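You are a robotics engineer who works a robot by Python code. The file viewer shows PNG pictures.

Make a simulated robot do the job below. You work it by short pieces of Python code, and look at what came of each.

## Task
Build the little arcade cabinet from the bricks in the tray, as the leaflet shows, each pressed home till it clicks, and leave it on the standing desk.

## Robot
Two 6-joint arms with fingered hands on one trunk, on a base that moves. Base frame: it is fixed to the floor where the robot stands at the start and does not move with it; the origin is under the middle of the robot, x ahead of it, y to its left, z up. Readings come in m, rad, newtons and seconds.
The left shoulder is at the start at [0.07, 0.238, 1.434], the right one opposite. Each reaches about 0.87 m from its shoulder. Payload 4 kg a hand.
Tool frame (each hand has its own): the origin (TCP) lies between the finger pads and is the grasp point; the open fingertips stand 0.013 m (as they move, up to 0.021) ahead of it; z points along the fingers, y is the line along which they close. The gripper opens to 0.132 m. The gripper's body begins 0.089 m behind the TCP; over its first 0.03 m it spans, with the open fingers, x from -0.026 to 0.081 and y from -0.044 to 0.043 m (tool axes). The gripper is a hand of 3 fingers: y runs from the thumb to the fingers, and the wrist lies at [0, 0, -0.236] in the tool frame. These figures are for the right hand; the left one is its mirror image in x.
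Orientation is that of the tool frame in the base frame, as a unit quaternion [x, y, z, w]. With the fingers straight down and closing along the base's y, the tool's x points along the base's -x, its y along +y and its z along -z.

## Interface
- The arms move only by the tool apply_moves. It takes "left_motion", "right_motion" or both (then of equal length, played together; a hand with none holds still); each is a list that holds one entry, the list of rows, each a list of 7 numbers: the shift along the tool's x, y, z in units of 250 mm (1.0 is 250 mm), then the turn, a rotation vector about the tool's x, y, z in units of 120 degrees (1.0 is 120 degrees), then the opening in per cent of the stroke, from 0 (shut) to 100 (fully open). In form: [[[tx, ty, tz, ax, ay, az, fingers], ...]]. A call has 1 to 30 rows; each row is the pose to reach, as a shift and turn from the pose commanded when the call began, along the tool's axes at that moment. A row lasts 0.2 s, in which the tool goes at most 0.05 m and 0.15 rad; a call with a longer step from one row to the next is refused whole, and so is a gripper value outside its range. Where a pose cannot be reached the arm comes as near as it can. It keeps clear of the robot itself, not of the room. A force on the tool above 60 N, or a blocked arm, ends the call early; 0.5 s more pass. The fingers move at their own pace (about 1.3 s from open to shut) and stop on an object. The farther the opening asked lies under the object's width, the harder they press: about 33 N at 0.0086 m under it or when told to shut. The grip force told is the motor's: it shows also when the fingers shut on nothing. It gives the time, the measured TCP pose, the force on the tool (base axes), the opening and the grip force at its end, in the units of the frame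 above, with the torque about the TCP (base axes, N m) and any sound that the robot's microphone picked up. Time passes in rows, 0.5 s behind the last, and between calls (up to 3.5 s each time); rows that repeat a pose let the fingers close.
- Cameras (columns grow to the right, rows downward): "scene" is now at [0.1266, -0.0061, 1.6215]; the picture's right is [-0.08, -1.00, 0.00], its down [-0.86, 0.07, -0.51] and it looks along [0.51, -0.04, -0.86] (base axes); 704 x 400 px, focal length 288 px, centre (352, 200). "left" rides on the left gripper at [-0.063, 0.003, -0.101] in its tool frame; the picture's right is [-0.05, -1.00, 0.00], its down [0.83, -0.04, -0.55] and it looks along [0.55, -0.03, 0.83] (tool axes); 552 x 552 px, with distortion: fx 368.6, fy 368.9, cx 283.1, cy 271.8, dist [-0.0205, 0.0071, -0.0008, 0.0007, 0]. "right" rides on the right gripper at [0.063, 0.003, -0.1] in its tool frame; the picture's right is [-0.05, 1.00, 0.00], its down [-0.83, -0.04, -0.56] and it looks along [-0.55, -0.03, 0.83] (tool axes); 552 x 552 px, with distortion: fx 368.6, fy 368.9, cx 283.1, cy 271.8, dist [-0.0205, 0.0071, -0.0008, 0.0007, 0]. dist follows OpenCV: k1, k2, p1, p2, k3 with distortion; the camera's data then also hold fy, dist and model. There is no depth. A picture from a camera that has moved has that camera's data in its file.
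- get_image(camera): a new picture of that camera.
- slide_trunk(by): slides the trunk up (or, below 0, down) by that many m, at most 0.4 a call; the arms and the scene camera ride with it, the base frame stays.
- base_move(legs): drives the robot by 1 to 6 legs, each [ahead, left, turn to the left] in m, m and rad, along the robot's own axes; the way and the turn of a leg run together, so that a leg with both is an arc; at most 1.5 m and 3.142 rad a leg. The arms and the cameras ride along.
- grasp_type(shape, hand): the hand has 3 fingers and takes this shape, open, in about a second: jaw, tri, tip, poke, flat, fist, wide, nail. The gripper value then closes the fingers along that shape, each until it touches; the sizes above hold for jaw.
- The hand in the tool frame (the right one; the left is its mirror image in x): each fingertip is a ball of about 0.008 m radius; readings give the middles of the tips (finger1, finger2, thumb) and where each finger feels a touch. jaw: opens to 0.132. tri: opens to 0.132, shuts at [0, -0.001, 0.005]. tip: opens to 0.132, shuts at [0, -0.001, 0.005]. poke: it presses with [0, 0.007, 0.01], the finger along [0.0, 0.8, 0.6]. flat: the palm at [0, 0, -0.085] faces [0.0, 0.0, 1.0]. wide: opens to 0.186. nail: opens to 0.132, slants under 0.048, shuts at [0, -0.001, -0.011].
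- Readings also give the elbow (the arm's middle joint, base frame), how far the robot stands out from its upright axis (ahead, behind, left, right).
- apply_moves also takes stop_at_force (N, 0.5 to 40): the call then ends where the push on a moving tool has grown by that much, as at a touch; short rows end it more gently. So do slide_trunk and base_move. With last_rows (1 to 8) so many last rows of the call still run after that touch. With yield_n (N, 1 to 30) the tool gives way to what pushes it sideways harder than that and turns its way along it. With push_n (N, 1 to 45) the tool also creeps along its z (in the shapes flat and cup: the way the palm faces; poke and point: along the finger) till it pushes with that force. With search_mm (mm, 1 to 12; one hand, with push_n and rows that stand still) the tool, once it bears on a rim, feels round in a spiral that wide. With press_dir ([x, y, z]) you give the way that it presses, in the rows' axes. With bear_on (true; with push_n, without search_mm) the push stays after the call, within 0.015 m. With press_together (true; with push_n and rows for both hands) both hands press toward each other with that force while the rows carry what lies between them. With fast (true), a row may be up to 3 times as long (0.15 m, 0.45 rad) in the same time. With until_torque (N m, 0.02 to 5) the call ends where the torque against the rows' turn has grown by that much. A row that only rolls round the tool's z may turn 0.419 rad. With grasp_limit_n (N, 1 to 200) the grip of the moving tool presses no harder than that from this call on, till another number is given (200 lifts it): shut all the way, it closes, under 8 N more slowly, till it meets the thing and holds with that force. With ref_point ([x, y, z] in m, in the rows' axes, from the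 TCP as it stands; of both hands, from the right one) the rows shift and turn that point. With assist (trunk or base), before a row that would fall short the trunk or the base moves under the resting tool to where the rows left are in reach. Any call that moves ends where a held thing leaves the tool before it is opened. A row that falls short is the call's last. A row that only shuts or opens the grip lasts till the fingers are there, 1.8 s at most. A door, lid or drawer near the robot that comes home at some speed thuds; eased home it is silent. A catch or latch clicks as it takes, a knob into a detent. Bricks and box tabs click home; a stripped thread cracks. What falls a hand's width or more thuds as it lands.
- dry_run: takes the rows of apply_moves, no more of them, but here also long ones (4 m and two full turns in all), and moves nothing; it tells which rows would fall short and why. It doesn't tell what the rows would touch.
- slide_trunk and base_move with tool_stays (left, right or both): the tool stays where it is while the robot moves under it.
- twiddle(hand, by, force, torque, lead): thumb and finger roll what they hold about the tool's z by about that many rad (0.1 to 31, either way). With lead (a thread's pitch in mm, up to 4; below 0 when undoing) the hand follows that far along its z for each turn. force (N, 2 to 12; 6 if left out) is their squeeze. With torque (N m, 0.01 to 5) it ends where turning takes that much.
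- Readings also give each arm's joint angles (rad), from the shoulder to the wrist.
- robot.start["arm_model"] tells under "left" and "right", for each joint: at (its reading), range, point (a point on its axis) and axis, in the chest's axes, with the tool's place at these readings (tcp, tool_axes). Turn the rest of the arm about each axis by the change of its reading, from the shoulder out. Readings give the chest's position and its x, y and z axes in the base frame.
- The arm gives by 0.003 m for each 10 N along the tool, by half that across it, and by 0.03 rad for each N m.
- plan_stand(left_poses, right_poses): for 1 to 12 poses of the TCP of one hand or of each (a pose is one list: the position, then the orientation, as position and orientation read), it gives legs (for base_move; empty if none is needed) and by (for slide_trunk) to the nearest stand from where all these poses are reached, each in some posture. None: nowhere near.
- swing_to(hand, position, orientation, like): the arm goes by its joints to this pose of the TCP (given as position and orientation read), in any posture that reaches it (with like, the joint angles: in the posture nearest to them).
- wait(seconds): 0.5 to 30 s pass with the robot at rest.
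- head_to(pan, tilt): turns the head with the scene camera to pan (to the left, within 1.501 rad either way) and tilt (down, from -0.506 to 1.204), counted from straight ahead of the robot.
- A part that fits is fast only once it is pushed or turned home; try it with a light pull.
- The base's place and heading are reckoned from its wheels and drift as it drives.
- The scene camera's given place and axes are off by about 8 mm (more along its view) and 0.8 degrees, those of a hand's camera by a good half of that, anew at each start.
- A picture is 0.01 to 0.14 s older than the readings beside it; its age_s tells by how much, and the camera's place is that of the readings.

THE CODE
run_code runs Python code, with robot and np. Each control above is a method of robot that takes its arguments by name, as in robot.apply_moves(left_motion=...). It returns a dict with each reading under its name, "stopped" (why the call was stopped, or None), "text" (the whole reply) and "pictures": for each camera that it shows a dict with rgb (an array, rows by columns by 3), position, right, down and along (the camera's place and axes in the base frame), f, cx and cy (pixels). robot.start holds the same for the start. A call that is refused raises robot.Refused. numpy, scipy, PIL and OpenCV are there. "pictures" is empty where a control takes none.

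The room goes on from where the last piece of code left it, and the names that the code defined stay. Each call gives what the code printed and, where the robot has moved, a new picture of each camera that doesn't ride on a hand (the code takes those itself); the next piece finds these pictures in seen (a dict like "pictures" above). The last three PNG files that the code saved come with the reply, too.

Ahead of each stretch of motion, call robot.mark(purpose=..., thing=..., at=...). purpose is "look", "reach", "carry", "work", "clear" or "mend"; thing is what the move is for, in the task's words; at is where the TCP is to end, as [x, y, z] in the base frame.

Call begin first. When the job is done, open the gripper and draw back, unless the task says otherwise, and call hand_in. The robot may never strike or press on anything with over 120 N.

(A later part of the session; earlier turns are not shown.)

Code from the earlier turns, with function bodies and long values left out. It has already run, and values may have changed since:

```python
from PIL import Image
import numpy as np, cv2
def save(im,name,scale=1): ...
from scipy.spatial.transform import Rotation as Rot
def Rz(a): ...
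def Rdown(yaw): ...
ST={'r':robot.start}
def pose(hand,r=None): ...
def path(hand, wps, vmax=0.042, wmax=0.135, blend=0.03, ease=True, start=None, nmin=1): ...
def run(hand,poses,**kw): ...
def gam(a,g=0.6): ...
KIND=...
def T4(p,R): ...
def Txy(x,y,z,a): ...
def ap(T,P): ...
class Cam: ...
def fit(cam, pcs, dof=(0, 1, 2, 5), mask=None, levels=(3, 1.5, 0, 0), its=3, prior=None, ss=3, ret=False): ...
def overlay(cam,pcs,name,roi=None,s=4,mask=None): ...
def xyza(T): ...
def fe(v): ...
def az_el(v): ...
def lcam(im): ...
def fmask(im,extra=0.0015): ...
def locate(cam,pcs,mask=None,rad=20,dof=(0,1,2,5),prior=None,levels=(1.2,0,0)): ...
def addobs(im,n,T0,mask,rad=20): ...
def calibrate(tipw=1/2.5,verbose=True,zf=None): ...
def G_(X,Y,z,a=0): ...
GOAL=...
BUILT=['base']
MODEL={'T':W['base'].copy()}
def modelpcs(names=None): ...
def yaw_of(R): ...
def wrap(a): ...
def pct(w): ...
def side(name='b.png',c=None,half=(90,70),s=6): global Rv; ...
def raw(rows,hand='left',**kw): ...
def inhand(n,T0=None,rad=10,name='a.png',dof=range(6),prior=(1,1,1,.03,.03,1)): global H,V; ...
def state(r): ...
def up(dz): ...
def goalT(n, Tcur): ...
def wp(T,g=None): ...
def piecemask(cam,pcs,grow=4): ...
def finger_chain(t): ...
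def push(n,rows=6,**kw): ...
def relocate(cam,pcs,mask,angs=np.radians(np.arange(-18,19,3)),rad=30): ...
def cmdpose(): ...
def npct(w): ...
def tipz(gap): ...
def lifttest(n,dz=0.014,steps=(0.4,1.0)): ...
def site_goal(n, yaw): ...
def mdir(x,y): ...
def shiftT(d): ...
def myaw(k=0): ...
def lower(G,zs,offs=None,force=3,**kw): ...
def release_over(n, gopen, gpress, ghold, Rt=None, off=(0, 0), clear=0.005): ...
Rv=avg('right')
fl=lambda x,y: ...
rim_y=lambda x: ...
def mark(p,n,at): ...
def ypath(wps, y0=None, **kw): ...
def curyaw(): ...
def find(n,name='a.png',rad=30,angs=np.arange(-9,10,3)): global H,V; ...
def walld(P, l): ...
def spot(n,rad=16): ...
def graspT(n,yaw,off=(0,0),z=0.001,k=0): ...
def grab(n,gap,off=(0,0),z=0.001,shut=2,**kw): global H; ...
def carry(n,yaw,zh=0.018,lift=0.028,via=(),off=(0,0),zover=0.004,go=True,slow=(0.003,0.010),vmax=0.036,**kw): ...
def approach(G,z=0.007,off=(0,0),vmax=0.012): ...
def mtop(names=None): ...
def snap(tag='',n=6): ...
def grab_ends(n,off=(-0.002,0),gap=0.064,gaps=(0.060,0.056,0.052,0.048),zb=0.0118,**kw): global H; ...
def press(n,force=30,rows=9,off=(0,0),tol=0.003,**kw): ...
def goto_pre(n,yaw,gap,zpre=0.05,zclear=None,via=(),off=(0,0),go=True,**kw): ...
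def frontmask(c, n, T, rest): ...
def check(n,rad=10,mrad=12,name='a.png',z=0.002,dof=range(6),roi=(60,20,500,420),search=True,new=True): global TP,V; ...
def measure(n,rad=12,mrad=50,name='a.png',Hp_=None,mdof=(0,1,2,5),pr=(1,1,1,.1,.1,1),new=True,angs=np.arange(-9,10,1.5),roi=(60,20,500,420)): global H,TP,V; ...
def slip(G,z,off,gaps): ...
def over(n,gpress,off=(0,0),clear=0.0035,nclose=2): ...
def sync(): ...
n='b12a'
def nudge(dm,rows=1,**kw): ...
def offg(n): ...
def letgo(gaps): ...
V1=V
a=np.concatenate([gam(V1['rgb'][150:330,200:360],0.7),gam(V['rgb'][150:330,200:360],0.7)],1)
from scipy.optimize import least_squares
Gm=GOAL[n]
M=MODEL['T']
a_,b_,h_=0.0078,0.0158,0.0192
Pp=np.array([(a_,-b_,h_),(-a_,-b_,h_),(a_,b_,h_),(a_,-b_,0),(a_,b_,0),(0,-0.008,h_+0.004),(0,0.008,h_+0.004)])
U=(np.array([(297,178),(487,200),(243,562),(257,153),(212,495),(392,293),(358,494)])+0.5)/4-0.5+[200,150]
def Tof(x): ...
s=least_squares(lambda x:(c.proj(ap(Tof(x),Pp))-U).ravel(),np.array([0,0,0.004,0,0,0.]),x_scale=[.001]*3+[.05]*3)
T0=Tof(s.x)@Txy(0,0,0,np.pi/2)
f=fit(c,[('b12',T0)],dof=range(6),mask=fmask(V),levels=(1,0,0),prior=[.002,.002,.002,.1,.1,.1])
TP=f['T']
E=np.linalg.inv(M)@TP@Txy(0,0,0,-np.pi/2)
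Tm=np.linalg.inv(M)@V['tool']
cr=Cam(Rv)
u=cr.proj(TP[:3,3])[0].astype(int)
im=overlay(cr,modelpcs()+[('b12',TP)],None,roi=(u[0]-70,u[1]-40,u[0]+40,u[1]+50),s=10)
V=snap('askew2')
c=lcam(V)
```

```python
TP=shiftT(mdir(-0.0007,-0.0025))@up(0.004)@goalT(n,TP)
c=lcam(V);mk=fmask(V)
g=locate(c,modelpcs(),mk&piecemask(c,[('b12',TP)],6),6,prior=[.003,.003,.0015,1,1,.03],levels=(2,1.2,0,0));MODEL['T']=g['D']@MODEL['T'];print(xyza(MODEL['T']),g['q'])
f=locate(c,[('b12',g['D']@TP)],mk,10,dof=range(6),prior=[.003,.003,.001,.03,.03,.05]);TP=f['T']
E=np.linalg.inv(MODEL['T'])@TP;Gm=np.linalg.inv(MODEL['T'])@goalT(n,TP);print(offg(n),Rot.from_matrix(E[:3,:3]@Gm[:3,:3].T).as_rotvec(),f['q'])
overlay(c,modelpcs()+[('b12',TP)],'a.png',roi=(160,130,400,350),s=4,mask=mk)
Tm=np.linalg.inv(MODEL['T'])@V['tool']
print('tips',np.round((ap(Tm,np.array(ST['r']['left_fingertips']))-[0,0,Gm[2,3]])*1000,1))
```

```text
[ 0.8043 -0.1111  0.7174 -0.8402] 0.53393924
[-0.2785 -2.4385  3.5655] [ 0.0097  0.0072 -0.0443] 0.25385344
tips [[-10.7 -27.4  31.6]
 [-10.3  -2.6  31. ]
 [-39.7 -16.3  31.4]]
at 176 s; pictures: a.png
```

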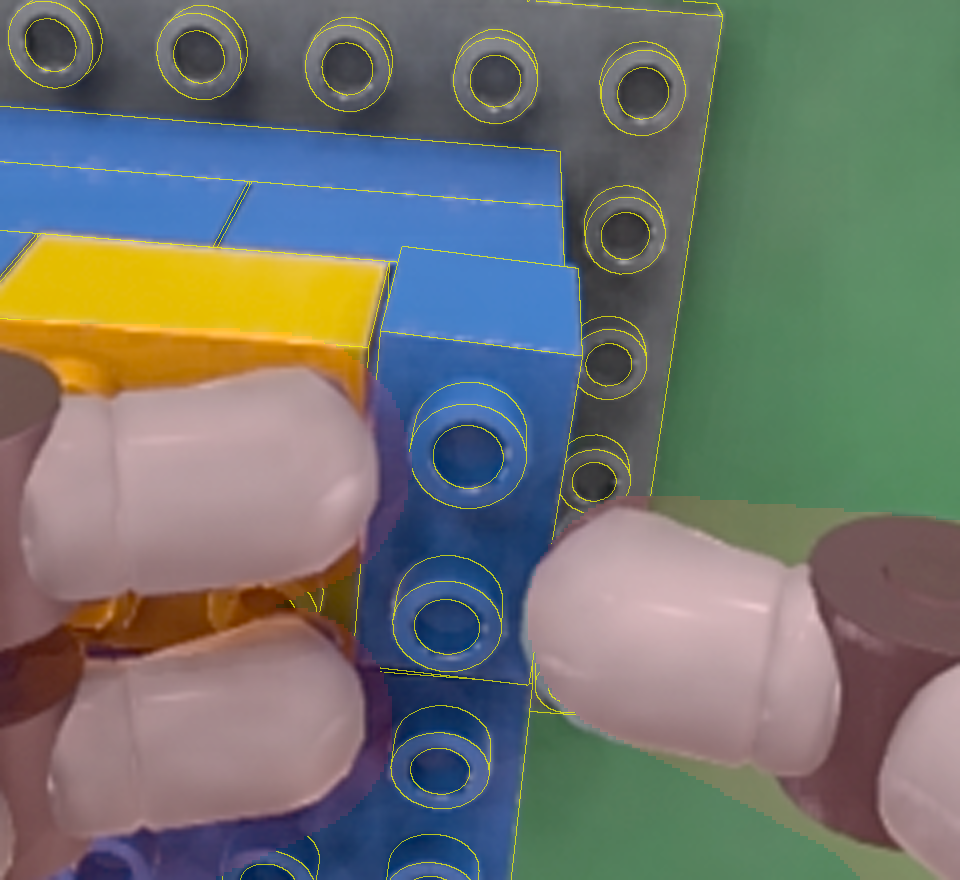

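```python
p0,R0_=pose('left');d=mdir(0.0011,0)
r=run('left',[(p0+d,R0_,pct(0.0085)),(p0+d,R0_,0)],grasp_limit_n=2.5);state(r)
def look(n,name='a.png',roi=(160,130,400,350),pr=(.003,.003,.001,.03,.03,.05)):
    global V,TP
    V=snap(n);c=lcam(V);mk=fmask(V);k=KIND[n];fm,fr=frontmask(c,n,TP,BUILT)
    g=locate(c,modelpcs(),mk&(piecemask(c,[(k,TP)],6)|~fm),14,prior=[.003,.003,.0015,1,1,.03],levels=(2,1.2,0,0));MODEL['T']=g['D']@MODEL['T'];print('model',xyza(MODEL['T']),round(float(g['q']),2))
    f=locate(c,[(k,g['D']@TP)],mk&fm,10,dof=range(6) if k not in('rb','rp') else range(5),prior=list(pr));TP=f['T']
    E=np.linalg.inv(MODEL['T'])@TP;Gm=np.linalg.inv(MODEL['T'])@goalT(n,TP);print('off',offg(n),Rot.from_matrix(E[:3,:3]@Gm[:3,:3].T).as_rotvec(),round(float(f['q']),2))
    if name: overlay(c,modelpcs()+[(k,TP)],name,roi=roi,s=4,mask=mk)
    Tm=np.linalg.inv(MODEL['T'])@V['tool']
    print('tips',np.round((ap(Tm,np.array(ST['r']['left_fingertips']))-[0,0,Gm[2,3]])*1000,1).tolist())
look(n);side(half=(45,35),s=12,c=(MODEL['T']@GOAL[n])[:3,3]+[0,0,0.012])
```

```text
t 177.0 stop None p [ 0.7768 -0.1086  0.7799] q [ 0.931  0.364 -0.003  0.018] F [0.3, -0.1, 0.5] w 0.0041 gf 2.3 chest z 1.2744
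   > left_touch: [[-0.0111, 0.0042, -0.0052], [0.0072, 0.0042, -0.0044], [0.0031, -0.0054, -0.0051]]
   > left joints allow a turn about the tool's z of: [2.443, -3.316]
  t 177.0 F [0.3, -0.1, 0.5] w 0.0041 gf 2.3 tips [[-11.6, 8.6, -11.5], [13.0, 9.1, -11.7], [-0.6, -11.8, -12.4]] touch [[-0.0111, 0.0042, -0.0052], [0.0072, 0.0042, -0.0044], [0.0031, -0.0054, -0.0051]]
model [ 0.8042 -0.113   0.7174 -0.8423] 0.51
off [-0.1471 -2.5584  2.9483] [ 0.0025 -0.0018 -0.0078] 0.16
tips [[-15.6, -26.7, 31.4], [-15.5, -2.1, 31.1], [-36.2, -16.0, 31.4]]
at 177 s; pictures: scene, a.png, b.png
```

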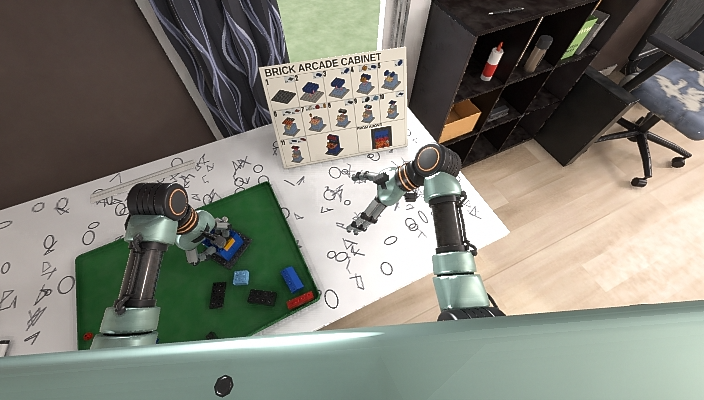

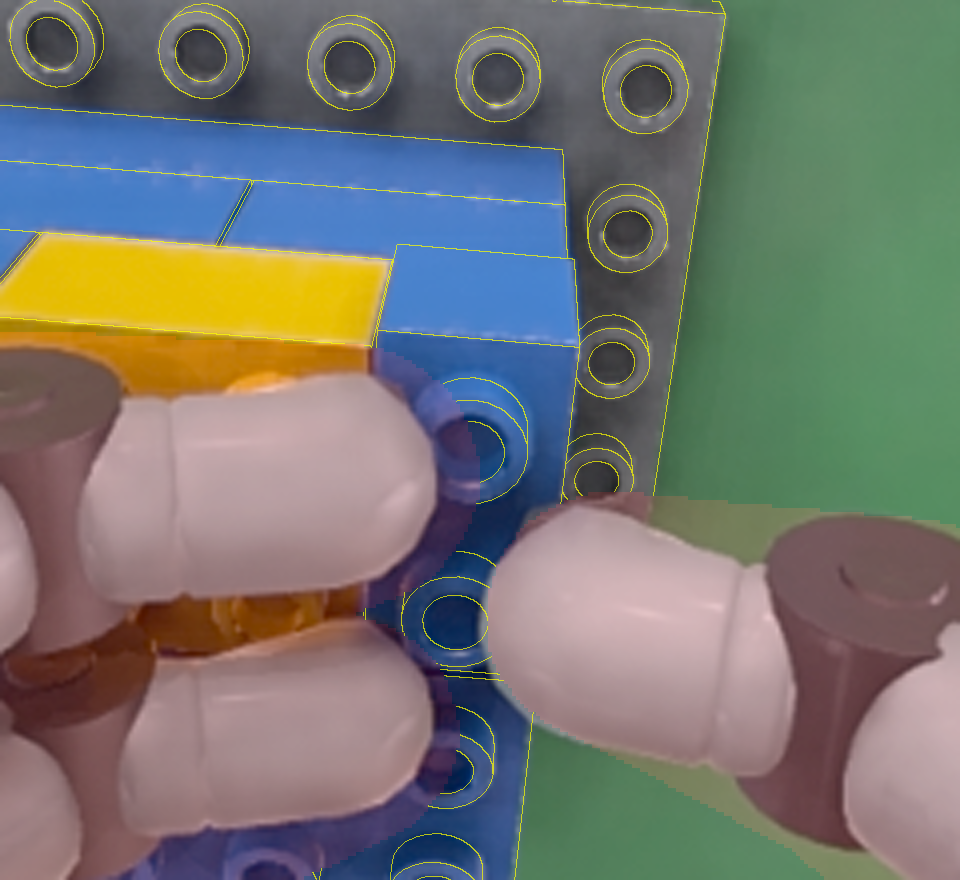

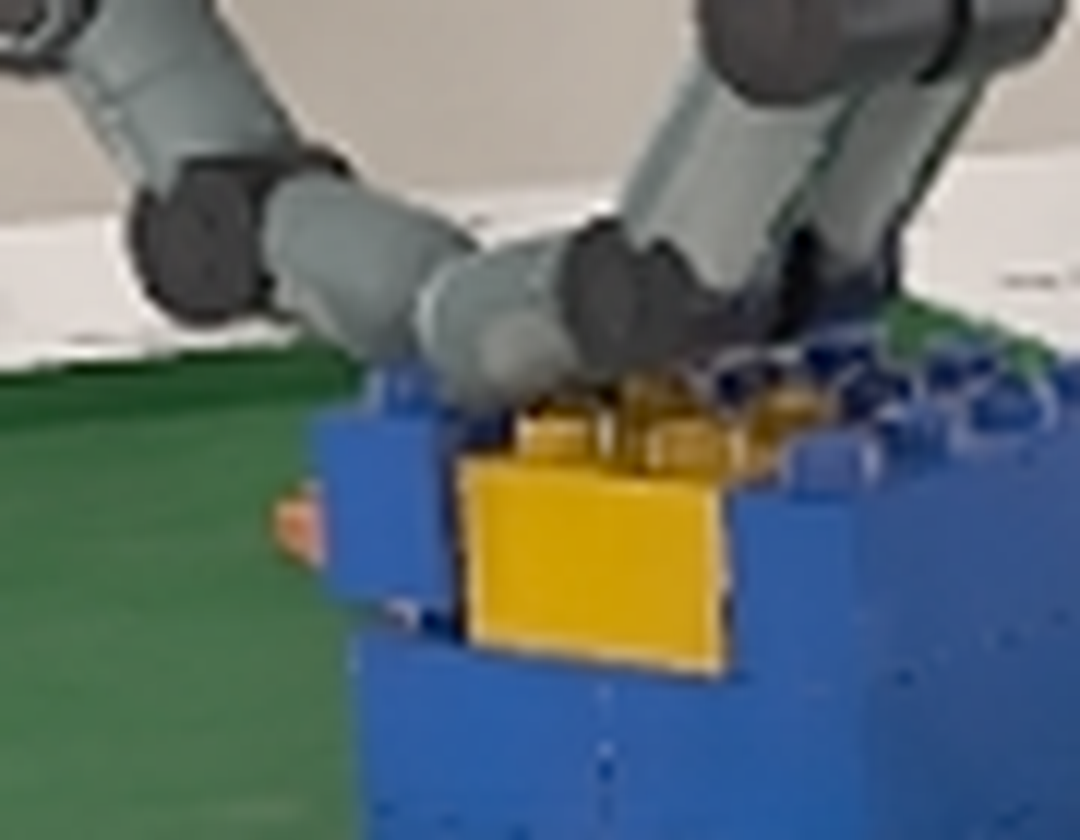

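```python
nudge((0,0.0029,0.0002),rows=2)
TP=shiftT(mdir(0,0.0026))@TP
look(n);side(half=(45,35),s=12,c=(MODEL['T']@GOAL[n])[:3,3]+[0,0,0.012])
```

```text
t 177.7 stop None p [ 0.78   -0.105   0.7814] q [ 0.931  0.364 -0.003  0.018] F [-0.2, -0.2, 0.4] w 0.0026 gf 3.0 chest z 1.2744
   > left_touch: [-, [0.0073, 0.0039, -0.0037], [0.0019, -0.0038, -0.0041]]
   > left joints allow a turn about the tool's z of: [2.443, -3.316]
  t 177.7 F [-0.2, -0.2, 0.4] w 0.0026 gf 3.0 tips [[-11.8, 9.0, -10.9], [13.0, 9.1, -11.7], [-0.4, -10.4, -11.6]] touch [None, [0.0073, 0.0039, -0.0037], [0.0019, -0.0038, -0.0041]]
model [ 0.8058 -0.1141  0.7171 -0.8407] 0.5
off [-4.3683 -1.1634  5.0494] [-0.0048  0.0421 -0.0145] 0.11
tips [[-16.7, -24.1, 32.0], [-17.0, 0.7, 32.2], [-36.3, -13.0, 31.8]]
at 178 s; pictures: scene, a.png, b.png
```

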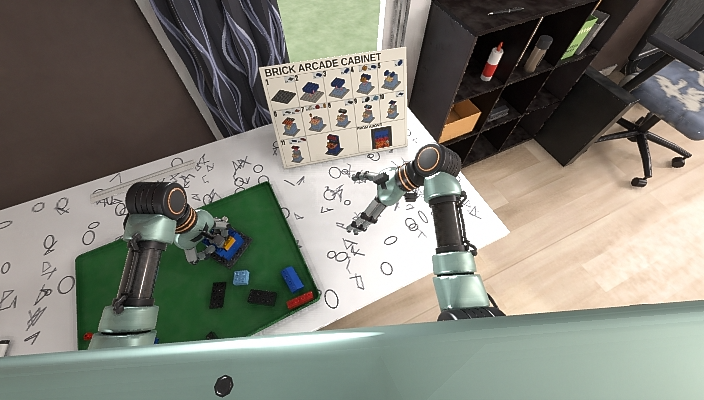

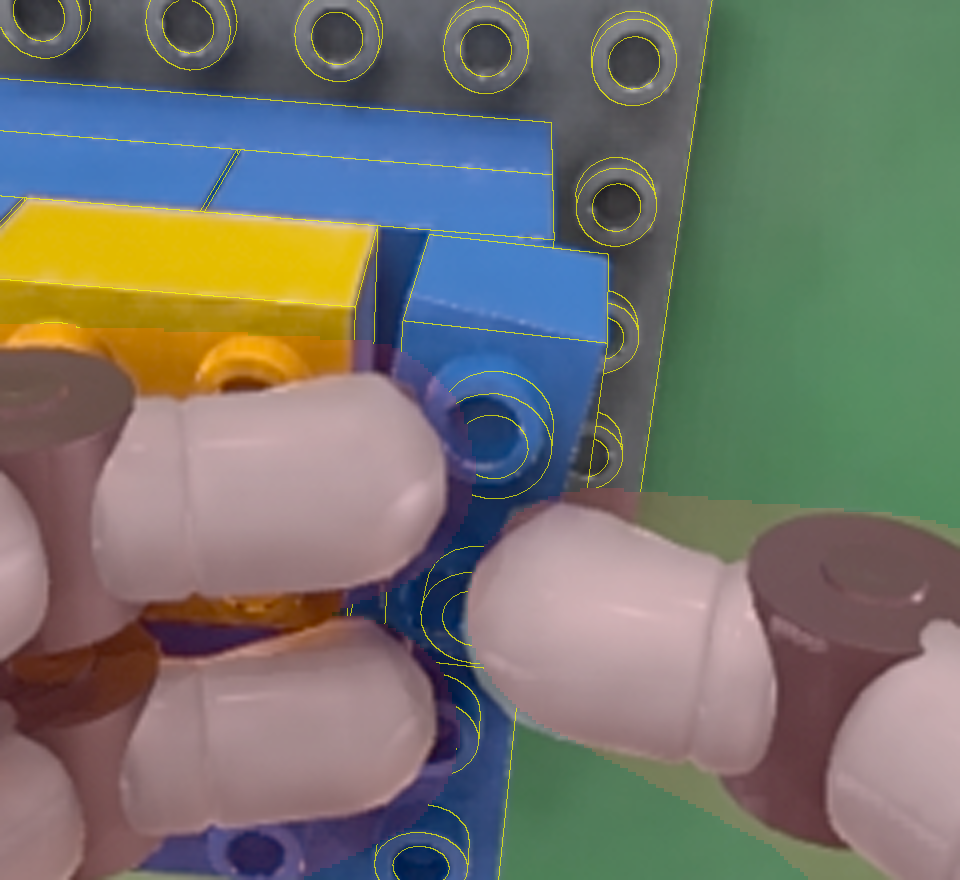

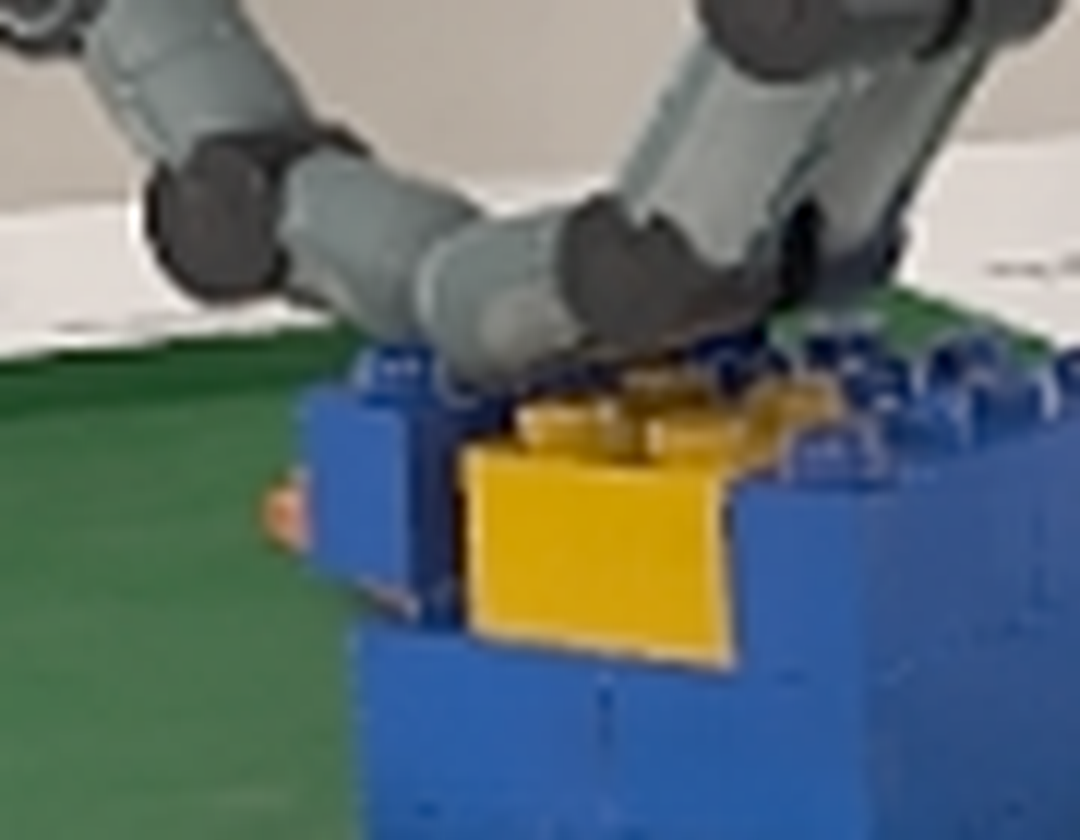

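```python
c=lcam(V);M=MODEL['T'];Gm=GOAL[n]
def report(T):
    E=np.linalg.inv(MODEL['T'])@T
    if E[1,0]<0: E=E@Txy(0,0,0,np.pi)
    E=E@Txy(0,0,0,-np.pi/2)
    print('origin',np.round((E[:3,3]-Gm[:3,3])*1000,2),'rot',Rot.from_matrix(E[:3,:3]).as_rotvec())
    for nm,p in dict(fi=(a_,-b_),fo=(-a_,-b_),ri=(a_,b_),ro=(-a_,b_),sf=(0,-.008),sr=(0,.008)).items():
        print(nm,np.round((ap(E,[*p,0])-[0,0,Gm[2,3]])*1000,1),np.round((ap(E,[*p,h_])-[0,0,Gm[2,3]])*1000,1))
best=None
for ya in (-0.1,-0.16,-0.22):
  for dx in (-0.0015,-0.003):
    T0=M@T4(Gm[:3,3]+[dx,-0.002,0.004],Rz(ya))@Txy(0,0,0,np.pi/2)
    f=locate(c,[('b12',T0)],fmask(V),8,dof=range(6),prior=[.003,.003,.001,.04,.04,.1])
    print(ya,dx,round(float(f['q']),3))
    if best is None or f['q']>best['q']: best=f
TP=best['T'];report(TP)
overlay(c,[('b12',TP)],'a.png',roi=(200,150,360,330),s=6)
Tm=np.linalg.inv(MODEL['T'])@V['tool']
print('touch',[None if t is None else np.round((ap(Tm,t)-[0,0,Gm[2,3]])*1000,1) for t in ST['r']['left_touch']])
```

```text
-0.1 -0.0015 0.183
-0.1 -0.003 0.138
-0.16 -0.0015 0.222
-0.16 -0.003 0.223
-0.22 -0.0015 0.223
-0.22 -0.003 0.221
origin [-2.79 -1.42  3.8 ] rot [ 0.0009  0.0576 -0.14  ]
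fi [-21.3 -34.1   3.4] [-20.2 -34.2  22.6]
fo [-36.7 -32.    4.3] [-35.6 -32.1  23.5]
ri [-16.9  -2.9   3.3] [-15.8  -3.   22.5]
ro [-32.3  -0.7   4.2] [-31.2  -0.8  23.4]
sf [-27.9 -25.3   3.8] [-26.8 -25.4  23. ]
sr [-25.7  -9.5   3.8] [-24.6  -9.6  22.9]
touch [None, array([-21.9,  -5.3,  24.2]), array([-29.5, -10.8,  24.5])]
at 178 s; pictures: a.png
```

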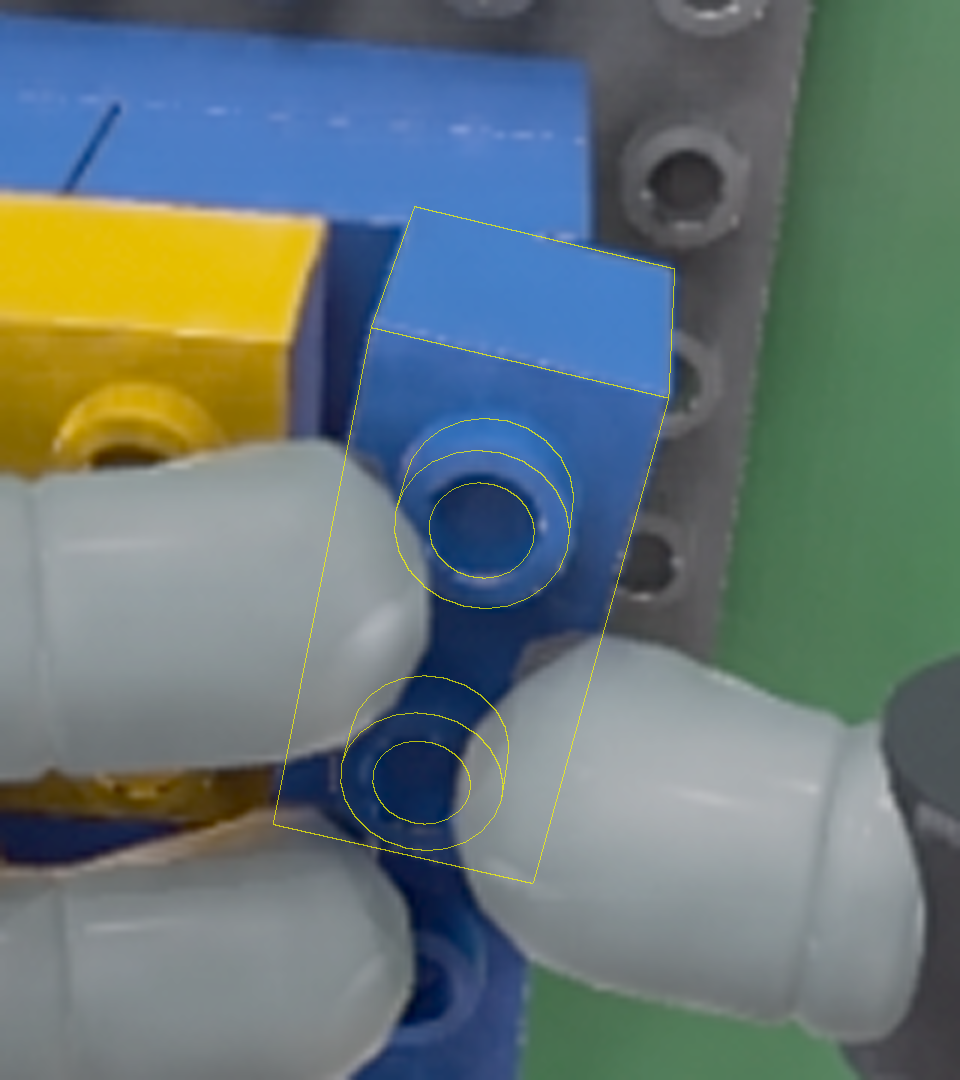

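```python
G=goalT(n,TP);a0=xyza(TP);a1=xyza(G)
tgt=G[:3,3]+mdir(-0.0001,0.0)
D=Txy(tgt[0],tgt[1],0,a1[3])@np.linalg.inv(Txy(a0[0],a0[1],0,a0[3]))
Tt=D@V['tool'];print(xyza(Tt)[:3]-V['tool'][:3,3],wrap(a1[3]-a0[3]))
ps=path('left',[wp(Tt)],vmax=0.002,wmax=0.05,ease=False,nmin=3)
r=run('left',ps);state(r)
TP=D@TP
look(n);report(TP);side(half=(45,35),s=12,c=(MODEL['T']@GOAL[n])[:3,3]+[0,0,0.012])
```

```text
[ 0.0025 -0.0005  0.    ] 0.13992718817310434
t 178.6 stop None p [ 0.7823 -0.1053  0.7826] q [ 0.905  0.425 -0.004  0.018] F [0.3, -0.1, 0.4] w 0.0019 gf 2.6 chest z 1.2744
   > left_touch: [-, -, [0.0026, -0.0036, -0.0049]]
   > left joints allow a turn about the tool's z of: [2.618, -3.316]
  t 178.6 F [0.3, -0.1, 0.4] w 0.0019 gf 2.6 tips [[-12.6, 8.7, -12.5], [11.7, 8.1, -11.7], [0.1, -10.0, -12.6]] touch [None, None, [0.0026, -0.0036, -0.0049]]
model [ 0.8067 -0.1151  0.7164 -0.8432] 0.52
off [-3.5777 -1.3165  4.7311] [-0.0579  0.1117 -0.114 ] 0.24
tips [[-15.7, -21.6, 33.7], [-19.8, 2.4, 32.4], [-36.0, -11.8, 33.0]]
origin [-3.58 -1.32  4.73] rot [-0.0579  0.1117 -0.114 ]
fi [-21.6 -33.9   4.9] [-19.4 -32.9  23.9]
fo [-37.  -32.1   6.6] [-34.8 -31.1  25.6]
ri [-18.1  -2.6   2.9] [-15.9  -1.6  21.9]
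ro [-33.5  -0.7   4.6] [-31.3   0.2  23.6]
sf [-28.5 -25.3   5.2] [-26.3 -24.3  24.3]
sr [-26.7  -9.4   4.2] [-24.5  -8.4  23.3]
at 179 s; pictures: scene, a.png, b.png
```

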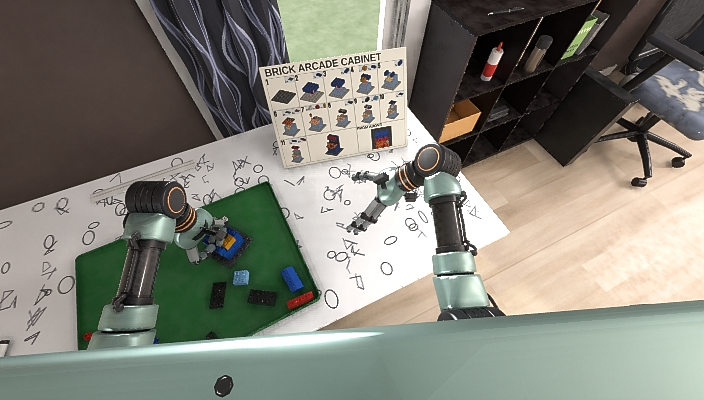

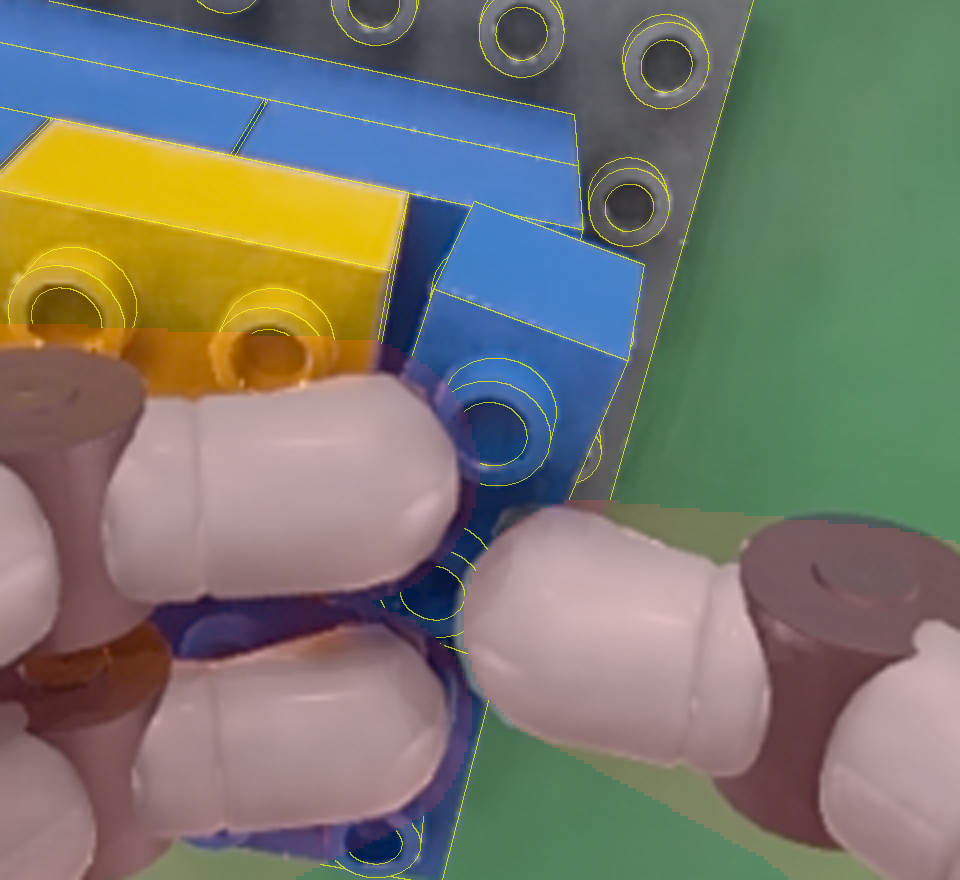

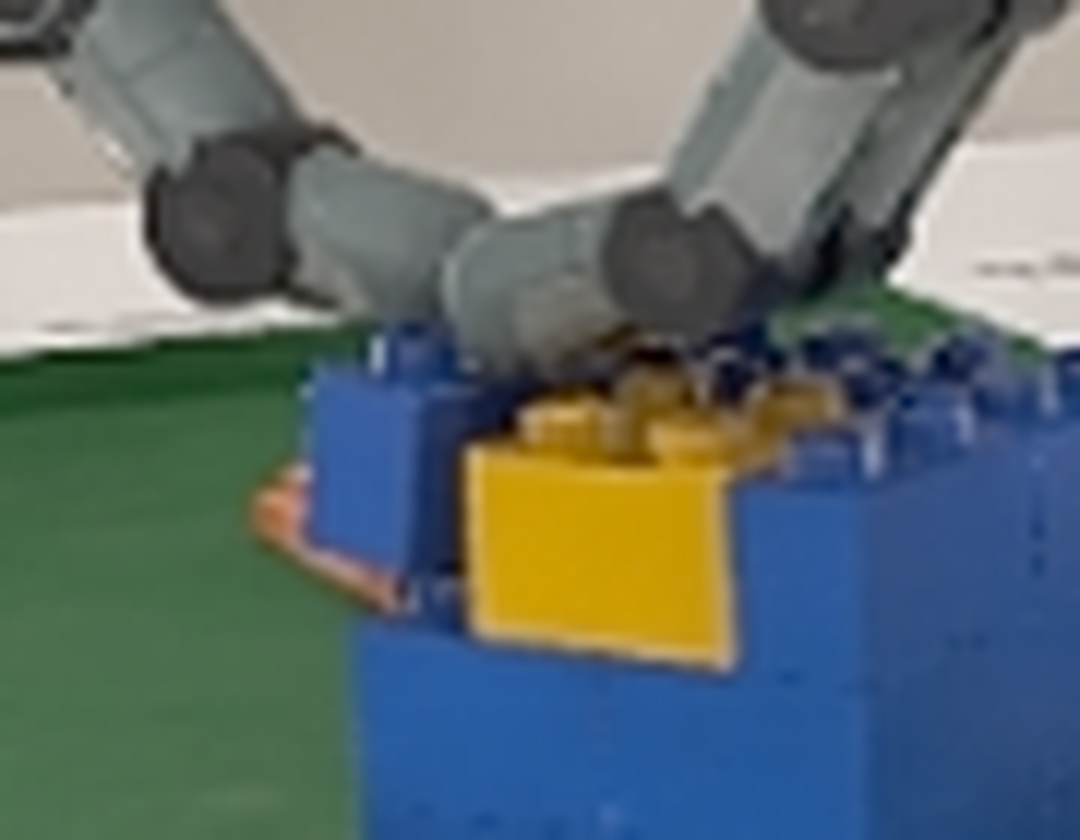

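```python
letgo((0.0035,0.0035,0.0070,0.0070))
def refit(n,yaws=(-0.02,-0.08,-0.14),dxs=(-0.001,-0.003),dys=(-0.0015,),name='a.png'):
    global V,TP
    V=snap(n);c=lcam(V);mk=fmask(V)
    g=locate(c,modelpcs(),mk&piecemask(c,[(KIND[n],TP)],10),14,prior=[.003,.003,.0015,1,1,.03],levels=(2,1.2,0,0));MODEL['T']=g['D']@MODEL['T'];print('model',xyza(MODEL['T']),round(float(g['q']),2))
    best=None
    for ya in yaws:
      for dx in dxs:
       for dy in dys:
        T0=MODEL['T']@T4(Gm[:3,3]+[dx,dy,0.0038],Rz(ya))@Txy(0,0,0,np.pi/2)
        f=locate(c,[(KIND[n],T0)],mk,8,dof=range(6),prior=[.003,.003,.001,.04,.04,.1])
        if best is None or f['q']>best['q']: best=f
    TP=best['T'];print('q',best['q']);report(TP)
    Tm=np.linalg.inv(MODEL['T'])@V['tool']
    print('tips',np.round((ap(Tm,np.array(ST['r']['left_fingertips']))-[0,0,Gm[2,3]])*1000,1).tolist())
    overlay(c,[(KIND[n],TP)],name,roi=(180,130,380,330),s=5)
    side(half=(45,35),s=12,c=(MODEL['T']@GOAL[n])[:3,3]+[0,0,0.012])
refit(n)
```

```text
t 179.8 stop None p [ 0.7823 -0.1053  0.7824] q [ 0.905  0.425 -0.004  0.018] F [-0.8, 0.1, 0.0] w 0.0058 gf 0.1 chest z 1.2744
   > left_mean force: [-0.12, 0.06, 0.05]
   > right_mean force: [-0.23, -0.1, 0.06]
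   > left joints allow a turn about the tool's z of: [2.618, -3.316]
  t 179.8 F [-0.8, 0.1, 0.0] w 0.0058 gf 0.1 tips [[-12.0, 11.4, -10.7], [12.3, 10.7, -10.5], [-0.1, -11.8, -11.8]] touch None
model [ 0.8068 -0.1151  0.7163 -0.843 ] 0.52
q 0.3949119
origin [-1.98 -0.73  3.68] rot [ 0.0208 -0.099  -0.1547]
fi [-20.7 -33.5   4. ] [-22.6 -33.8  23.1]
fo [-36.1 -31.1   2.5] [-38.  -31.4  21.6]
ri [-15.9  -2.3   4.9] [-17.8  -2.6  24. ]
ro [-31.2   0.1   3.4] [-33.2  -0.2  22.5]
sf [-27.2 -24.6   3.5] [-29.1 -24.9  22.6]
sr [-24.8  -8.8   3.9] [-26.7  -9.1  23. ]
tips [[-13.2, -20.7, 32.0], [-17.4, 3.3, 31.2], [-37.9, -12.2, 32.1]]
at 180 s; pictures: scene, a.png, b.png
```

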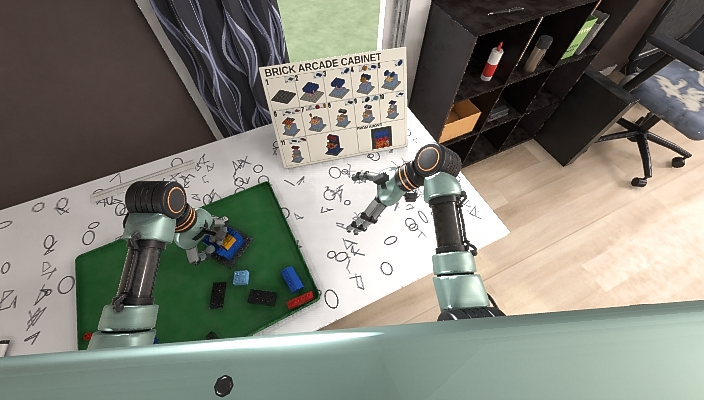

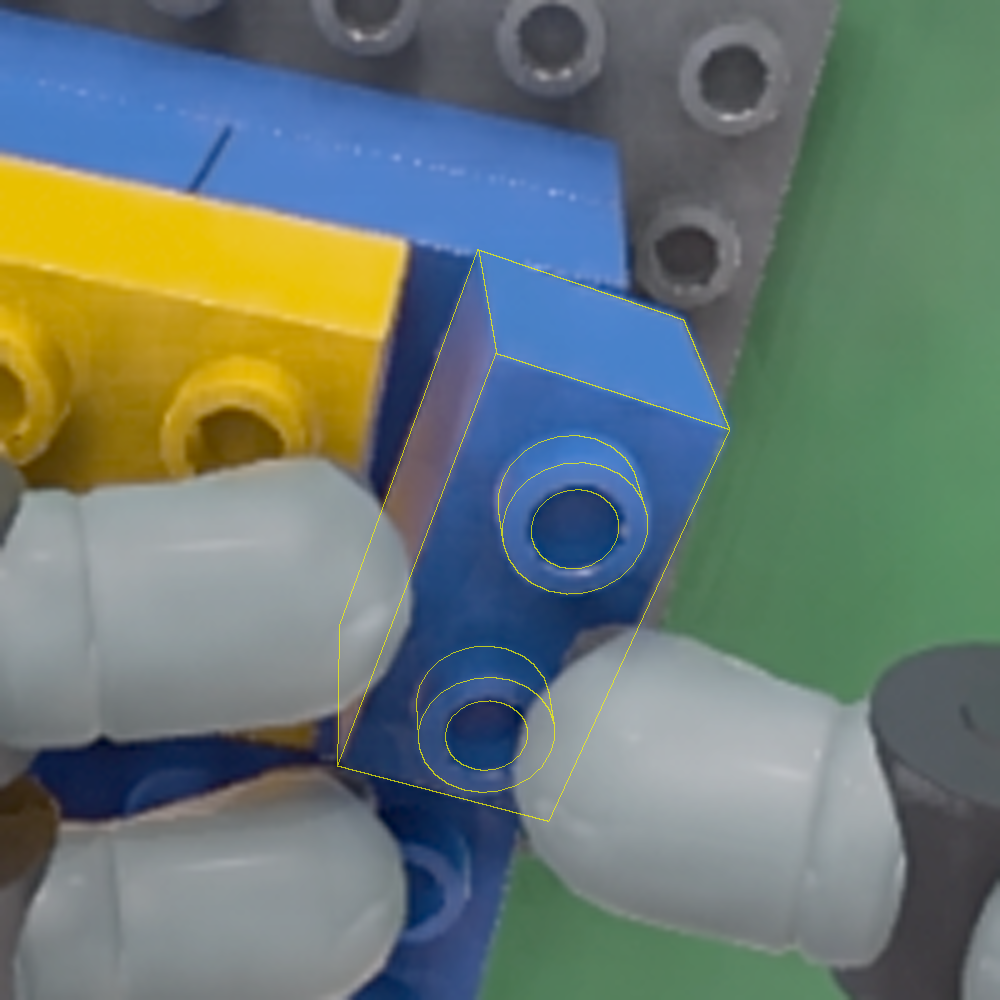

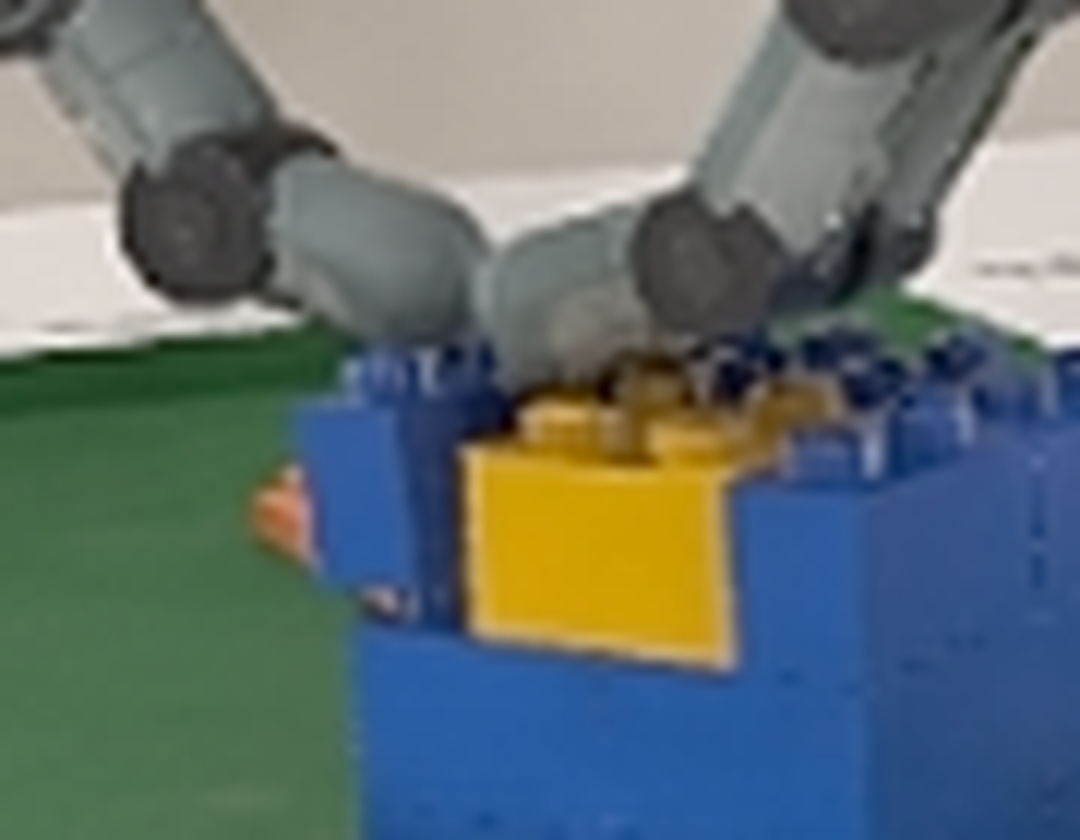

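```python
def mm(p): return ap(MODEL['T'],np.array(p)/1000+[0,0,Gm[2,3]])
def thumb_to(B,tilt,tip=None,yaw=None):
    # tool pose that puts the thumb's ball at B (mm, model axes over the layer's bottom), thumb side tilted down
    tip=np.array(ST['r']['left_fingertips'][2]) if tip is None else np.array(tip)
    R=Rdown(yaw_of(pose('left')[1]) if yaw is None else yaw)@Rot.from_rotvec([-tilt,0,0]).as_matrix()
    return T4(mm(B)-R@tip,R)
def tipsm(T,tips=None): return np.round((ap(np.linalg.inv(MODEL['T'])@T,np.array(ST['r']['left_fingertips'] if tips is None else tips))-[0,0,Gm[2,3]])*1000,1).tolist()
YW=yaw_of(pose('left')[1]);print(pose('left')[1][2])
for B,tl in (((-39.4,-12,31.1),0.10),((-41,-11.8,29.8),0.17)):
    T=thumb_to(B,tl,yaw=YW);print(tipsm(T),T[2,:3])
```

```text
[-0.023   0.0305 -0.9993]
[[-14.7, -20.4, 32.3], [-18.9, 3.5, 32.1], [-39.4, -12.0, 31.1]] [ 0.      0.0998 -0.995 ]
[[-16.5, -20.2, 32.6], [-20.6, 3.7, 32.3], [-41.0, -11.8, 29.8]] [ 0.      0.1692 -0.9856]
at 180 s; pictures: none, as the robot has not moved
```

```python
def glide(Ts,rows):
    ps=path('left',[wp(T) for T in Ts],vmax=1,wmax=0.1,ease=False,nmin=rows,blend=0)
    r=run('left',ps);state(r);return r
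glide([thumb_to((-41,-11.8,29.8),0.17,yaw=YW)],4)
def refit(n,inits,name='a.png'):
    global V,TP
    V=snap(n);c=lcam(V);mk=fmask(V)
    g=locate(c,modelpcs(),mk&piecemask(c,[(KIND[n],TP)],14),14,prior=[.003,.003,.0015,1,1,.03],levels=(2,1.2,0,0));MODEL['T']=g['D']@MODEL['T'];print('model',xyza(MODEL['T']),round(float(g['q']),2))
    best=None
    for x in inits:
        T0=MODEL['T']@T4(Gm[:3,3]+np.array(x[:3])/1000,Rot.from_rotvec(x[3:]).as_matrix())@Txy(0,0,0,np.pi/2)
        f=locate(c,[(KIND[n],T0)],mk,8,dof=range(6),prior=[.003,.003,.001,.06,.06,.1])
        if best is None or f['q']>best['q']: best=f
    TP=best['T'];print('q',best['q']);report(TP);print('tips',tipsm(V['tool']))
    overlay(c,[(KIND[n],TP)],name,roi=(180,130,380,330),s=5)
    side(half=(45,35),s=12,c=(MODEL['T']@GOAL[n])[:3,3]+[0,0,0.012])
refit(n,[(-2,-0.7,3.5,0.02,ro,-0.15) for ro in(-0.08,-0.16,-0.24,-0.32)])
```

```text
t 181.0 stop None p [ 0.7831 -0.1039  0.7812] q [0.902 0.424 0.038 0.074] F [-0.2, -0.7, 1.2] w 0.0059 gf 0.1 chest z 1.2748
   > left joints allow a turn about the tool's z of: [2.618, -3.142]
  t 181.0 F [-0.2, -0.7, 1.2] w 0.0059 gf 0.1 tips [[-12.0, 11.4, -10.7], [12.3, 10.7, -10.5], [-0.1, -11.8, -11.8]] touch None
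model [ 0.8066 -0.1152  0.717  -0.8419] 0.52
q 0.43225175
origin [-1.77 -0.57  3.47] rot [ 0.0307 -0.1648 -0.1556]
fi [-20.6 -33.4   4. ] [-23.8 -33.7  23. ]
fo [-35.8 -30.9   1.5] [-39.  -31.3  20.5]
ri [-15.8  -2.2   5.4] [-19.   -2.5  24.3]
ro [-31.    0.3   2.9] [-34.2  -0.1  21.8]
sf [-27.  -24.5   3.1] [-30.2 -24.8  22.1]
sr [-24.6  -8.7   3.8] [-27.7  -9.   22.8]
tips [[-15.9, -20.5, 32.3], [-20.2, 3.4, 32.1], [-40.5, -12.2, 29.6]]
at 181 s; pictures: scene, a.png, b.png
```

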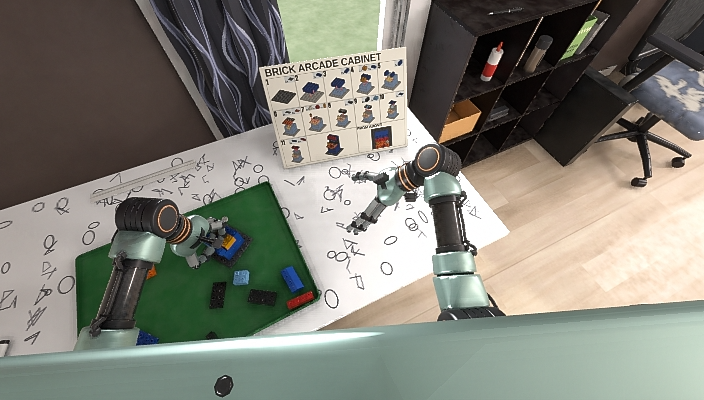

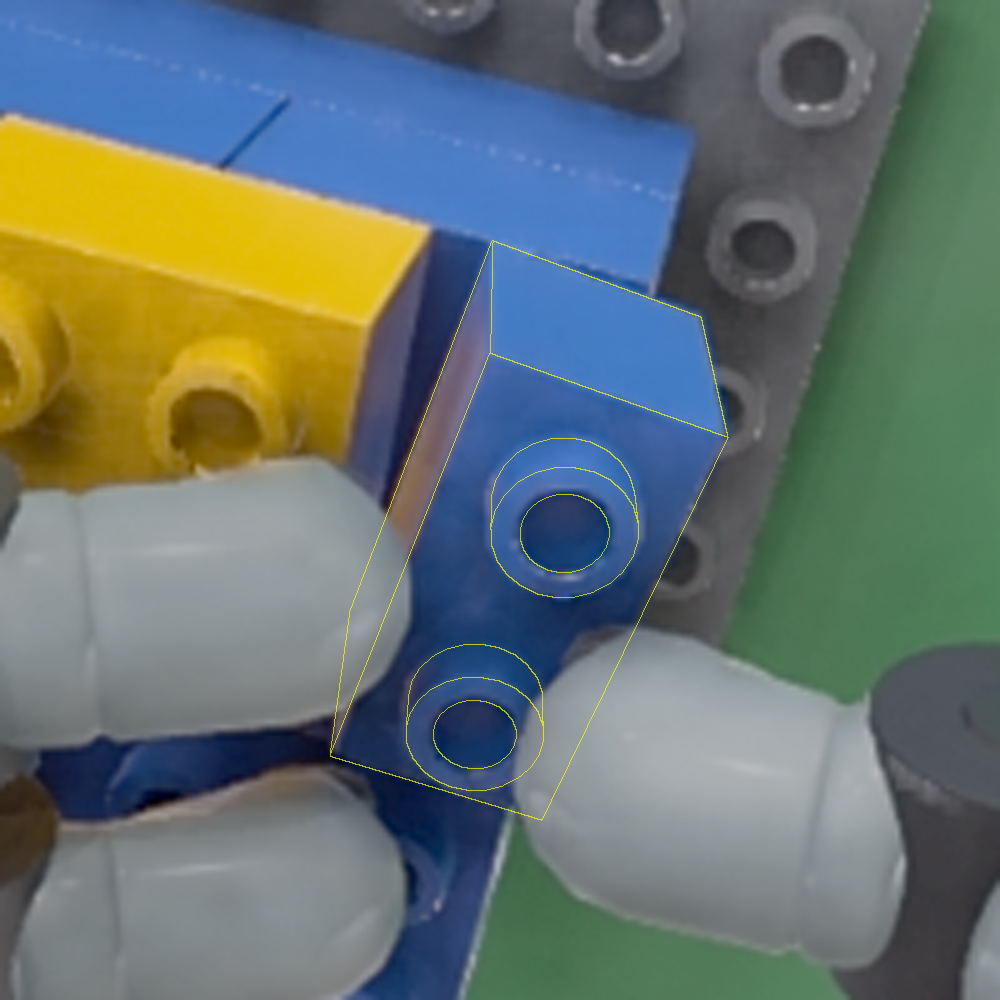

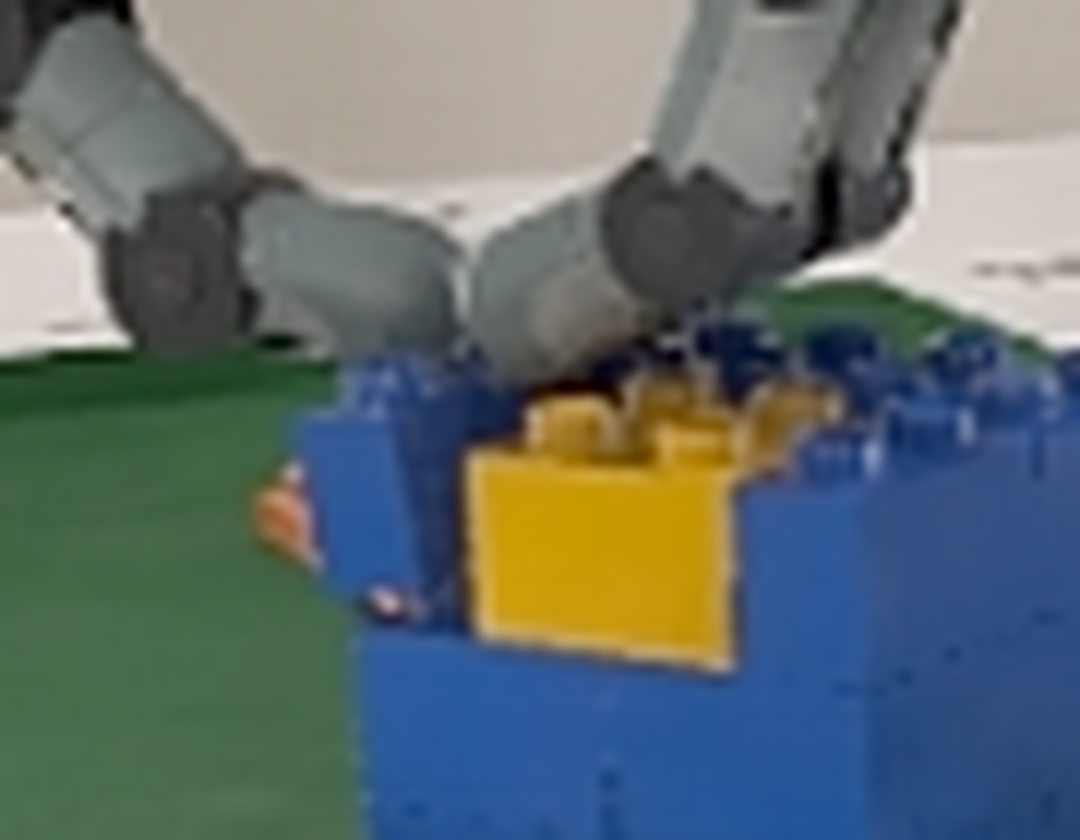

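```python
glide([thumb_to((-43.8,-12.2,29.0),0.21,yaw=YW)],4)
refit(n,[(-2,-0.7,3.5,0.03,ro,-0.15) for ro in(-0.16,-0.24,-0.32)])
```

```text
t 182.0 stop None p [ 0.78   -0.1016  0.7808] q [0.901 0.42  0.044 0.096] F [0.9, 0.5, -0.1] w 0.0059 gf 0.0 chest z 1.2748
   > left joints allow a turn about the tool's z of: [2.618, -3.142]
  t 182.0 F [0.9, 0.5, -0.1] w 0.0059 gf 0.0 tips [[-12.0, 11.4, -10.7], [12.3, 10.7, -10.5], [-0.1, -11.8, -11.8]] touch None
model [ 0.8075 -0.1155  0.7171 -0.8412] 0.51
q 0.38140064
origin [-1.66 -0.13  2.95] rot [ 0.0529 -0.3324 -0.1498]
fi [-20.6 -32.9   4.2] [-26.9 -33.5  22.4]
fo [-35.1 -30.5  -0.8] [-41.4 -31.   17.4]
ri [-16.2  -1.7   6.7] [-22.5  -2.3  24.8]
ro [-30.8   0.7   1.7] [-37.1   0.2  19.8]
sf [-26.8 -24.    2.3] [-33.1 -24.6  20.5]
sr [-24.6  -8.2   3.6] [-30.9  -8.8  21.7]
tips [[-19.3, -20.4, 32.8], [-23.3, 3.6, 32.4], [-43.6, -11.9, 29.1]]
at 182 s; pictures: scene, a.png, b.png
```

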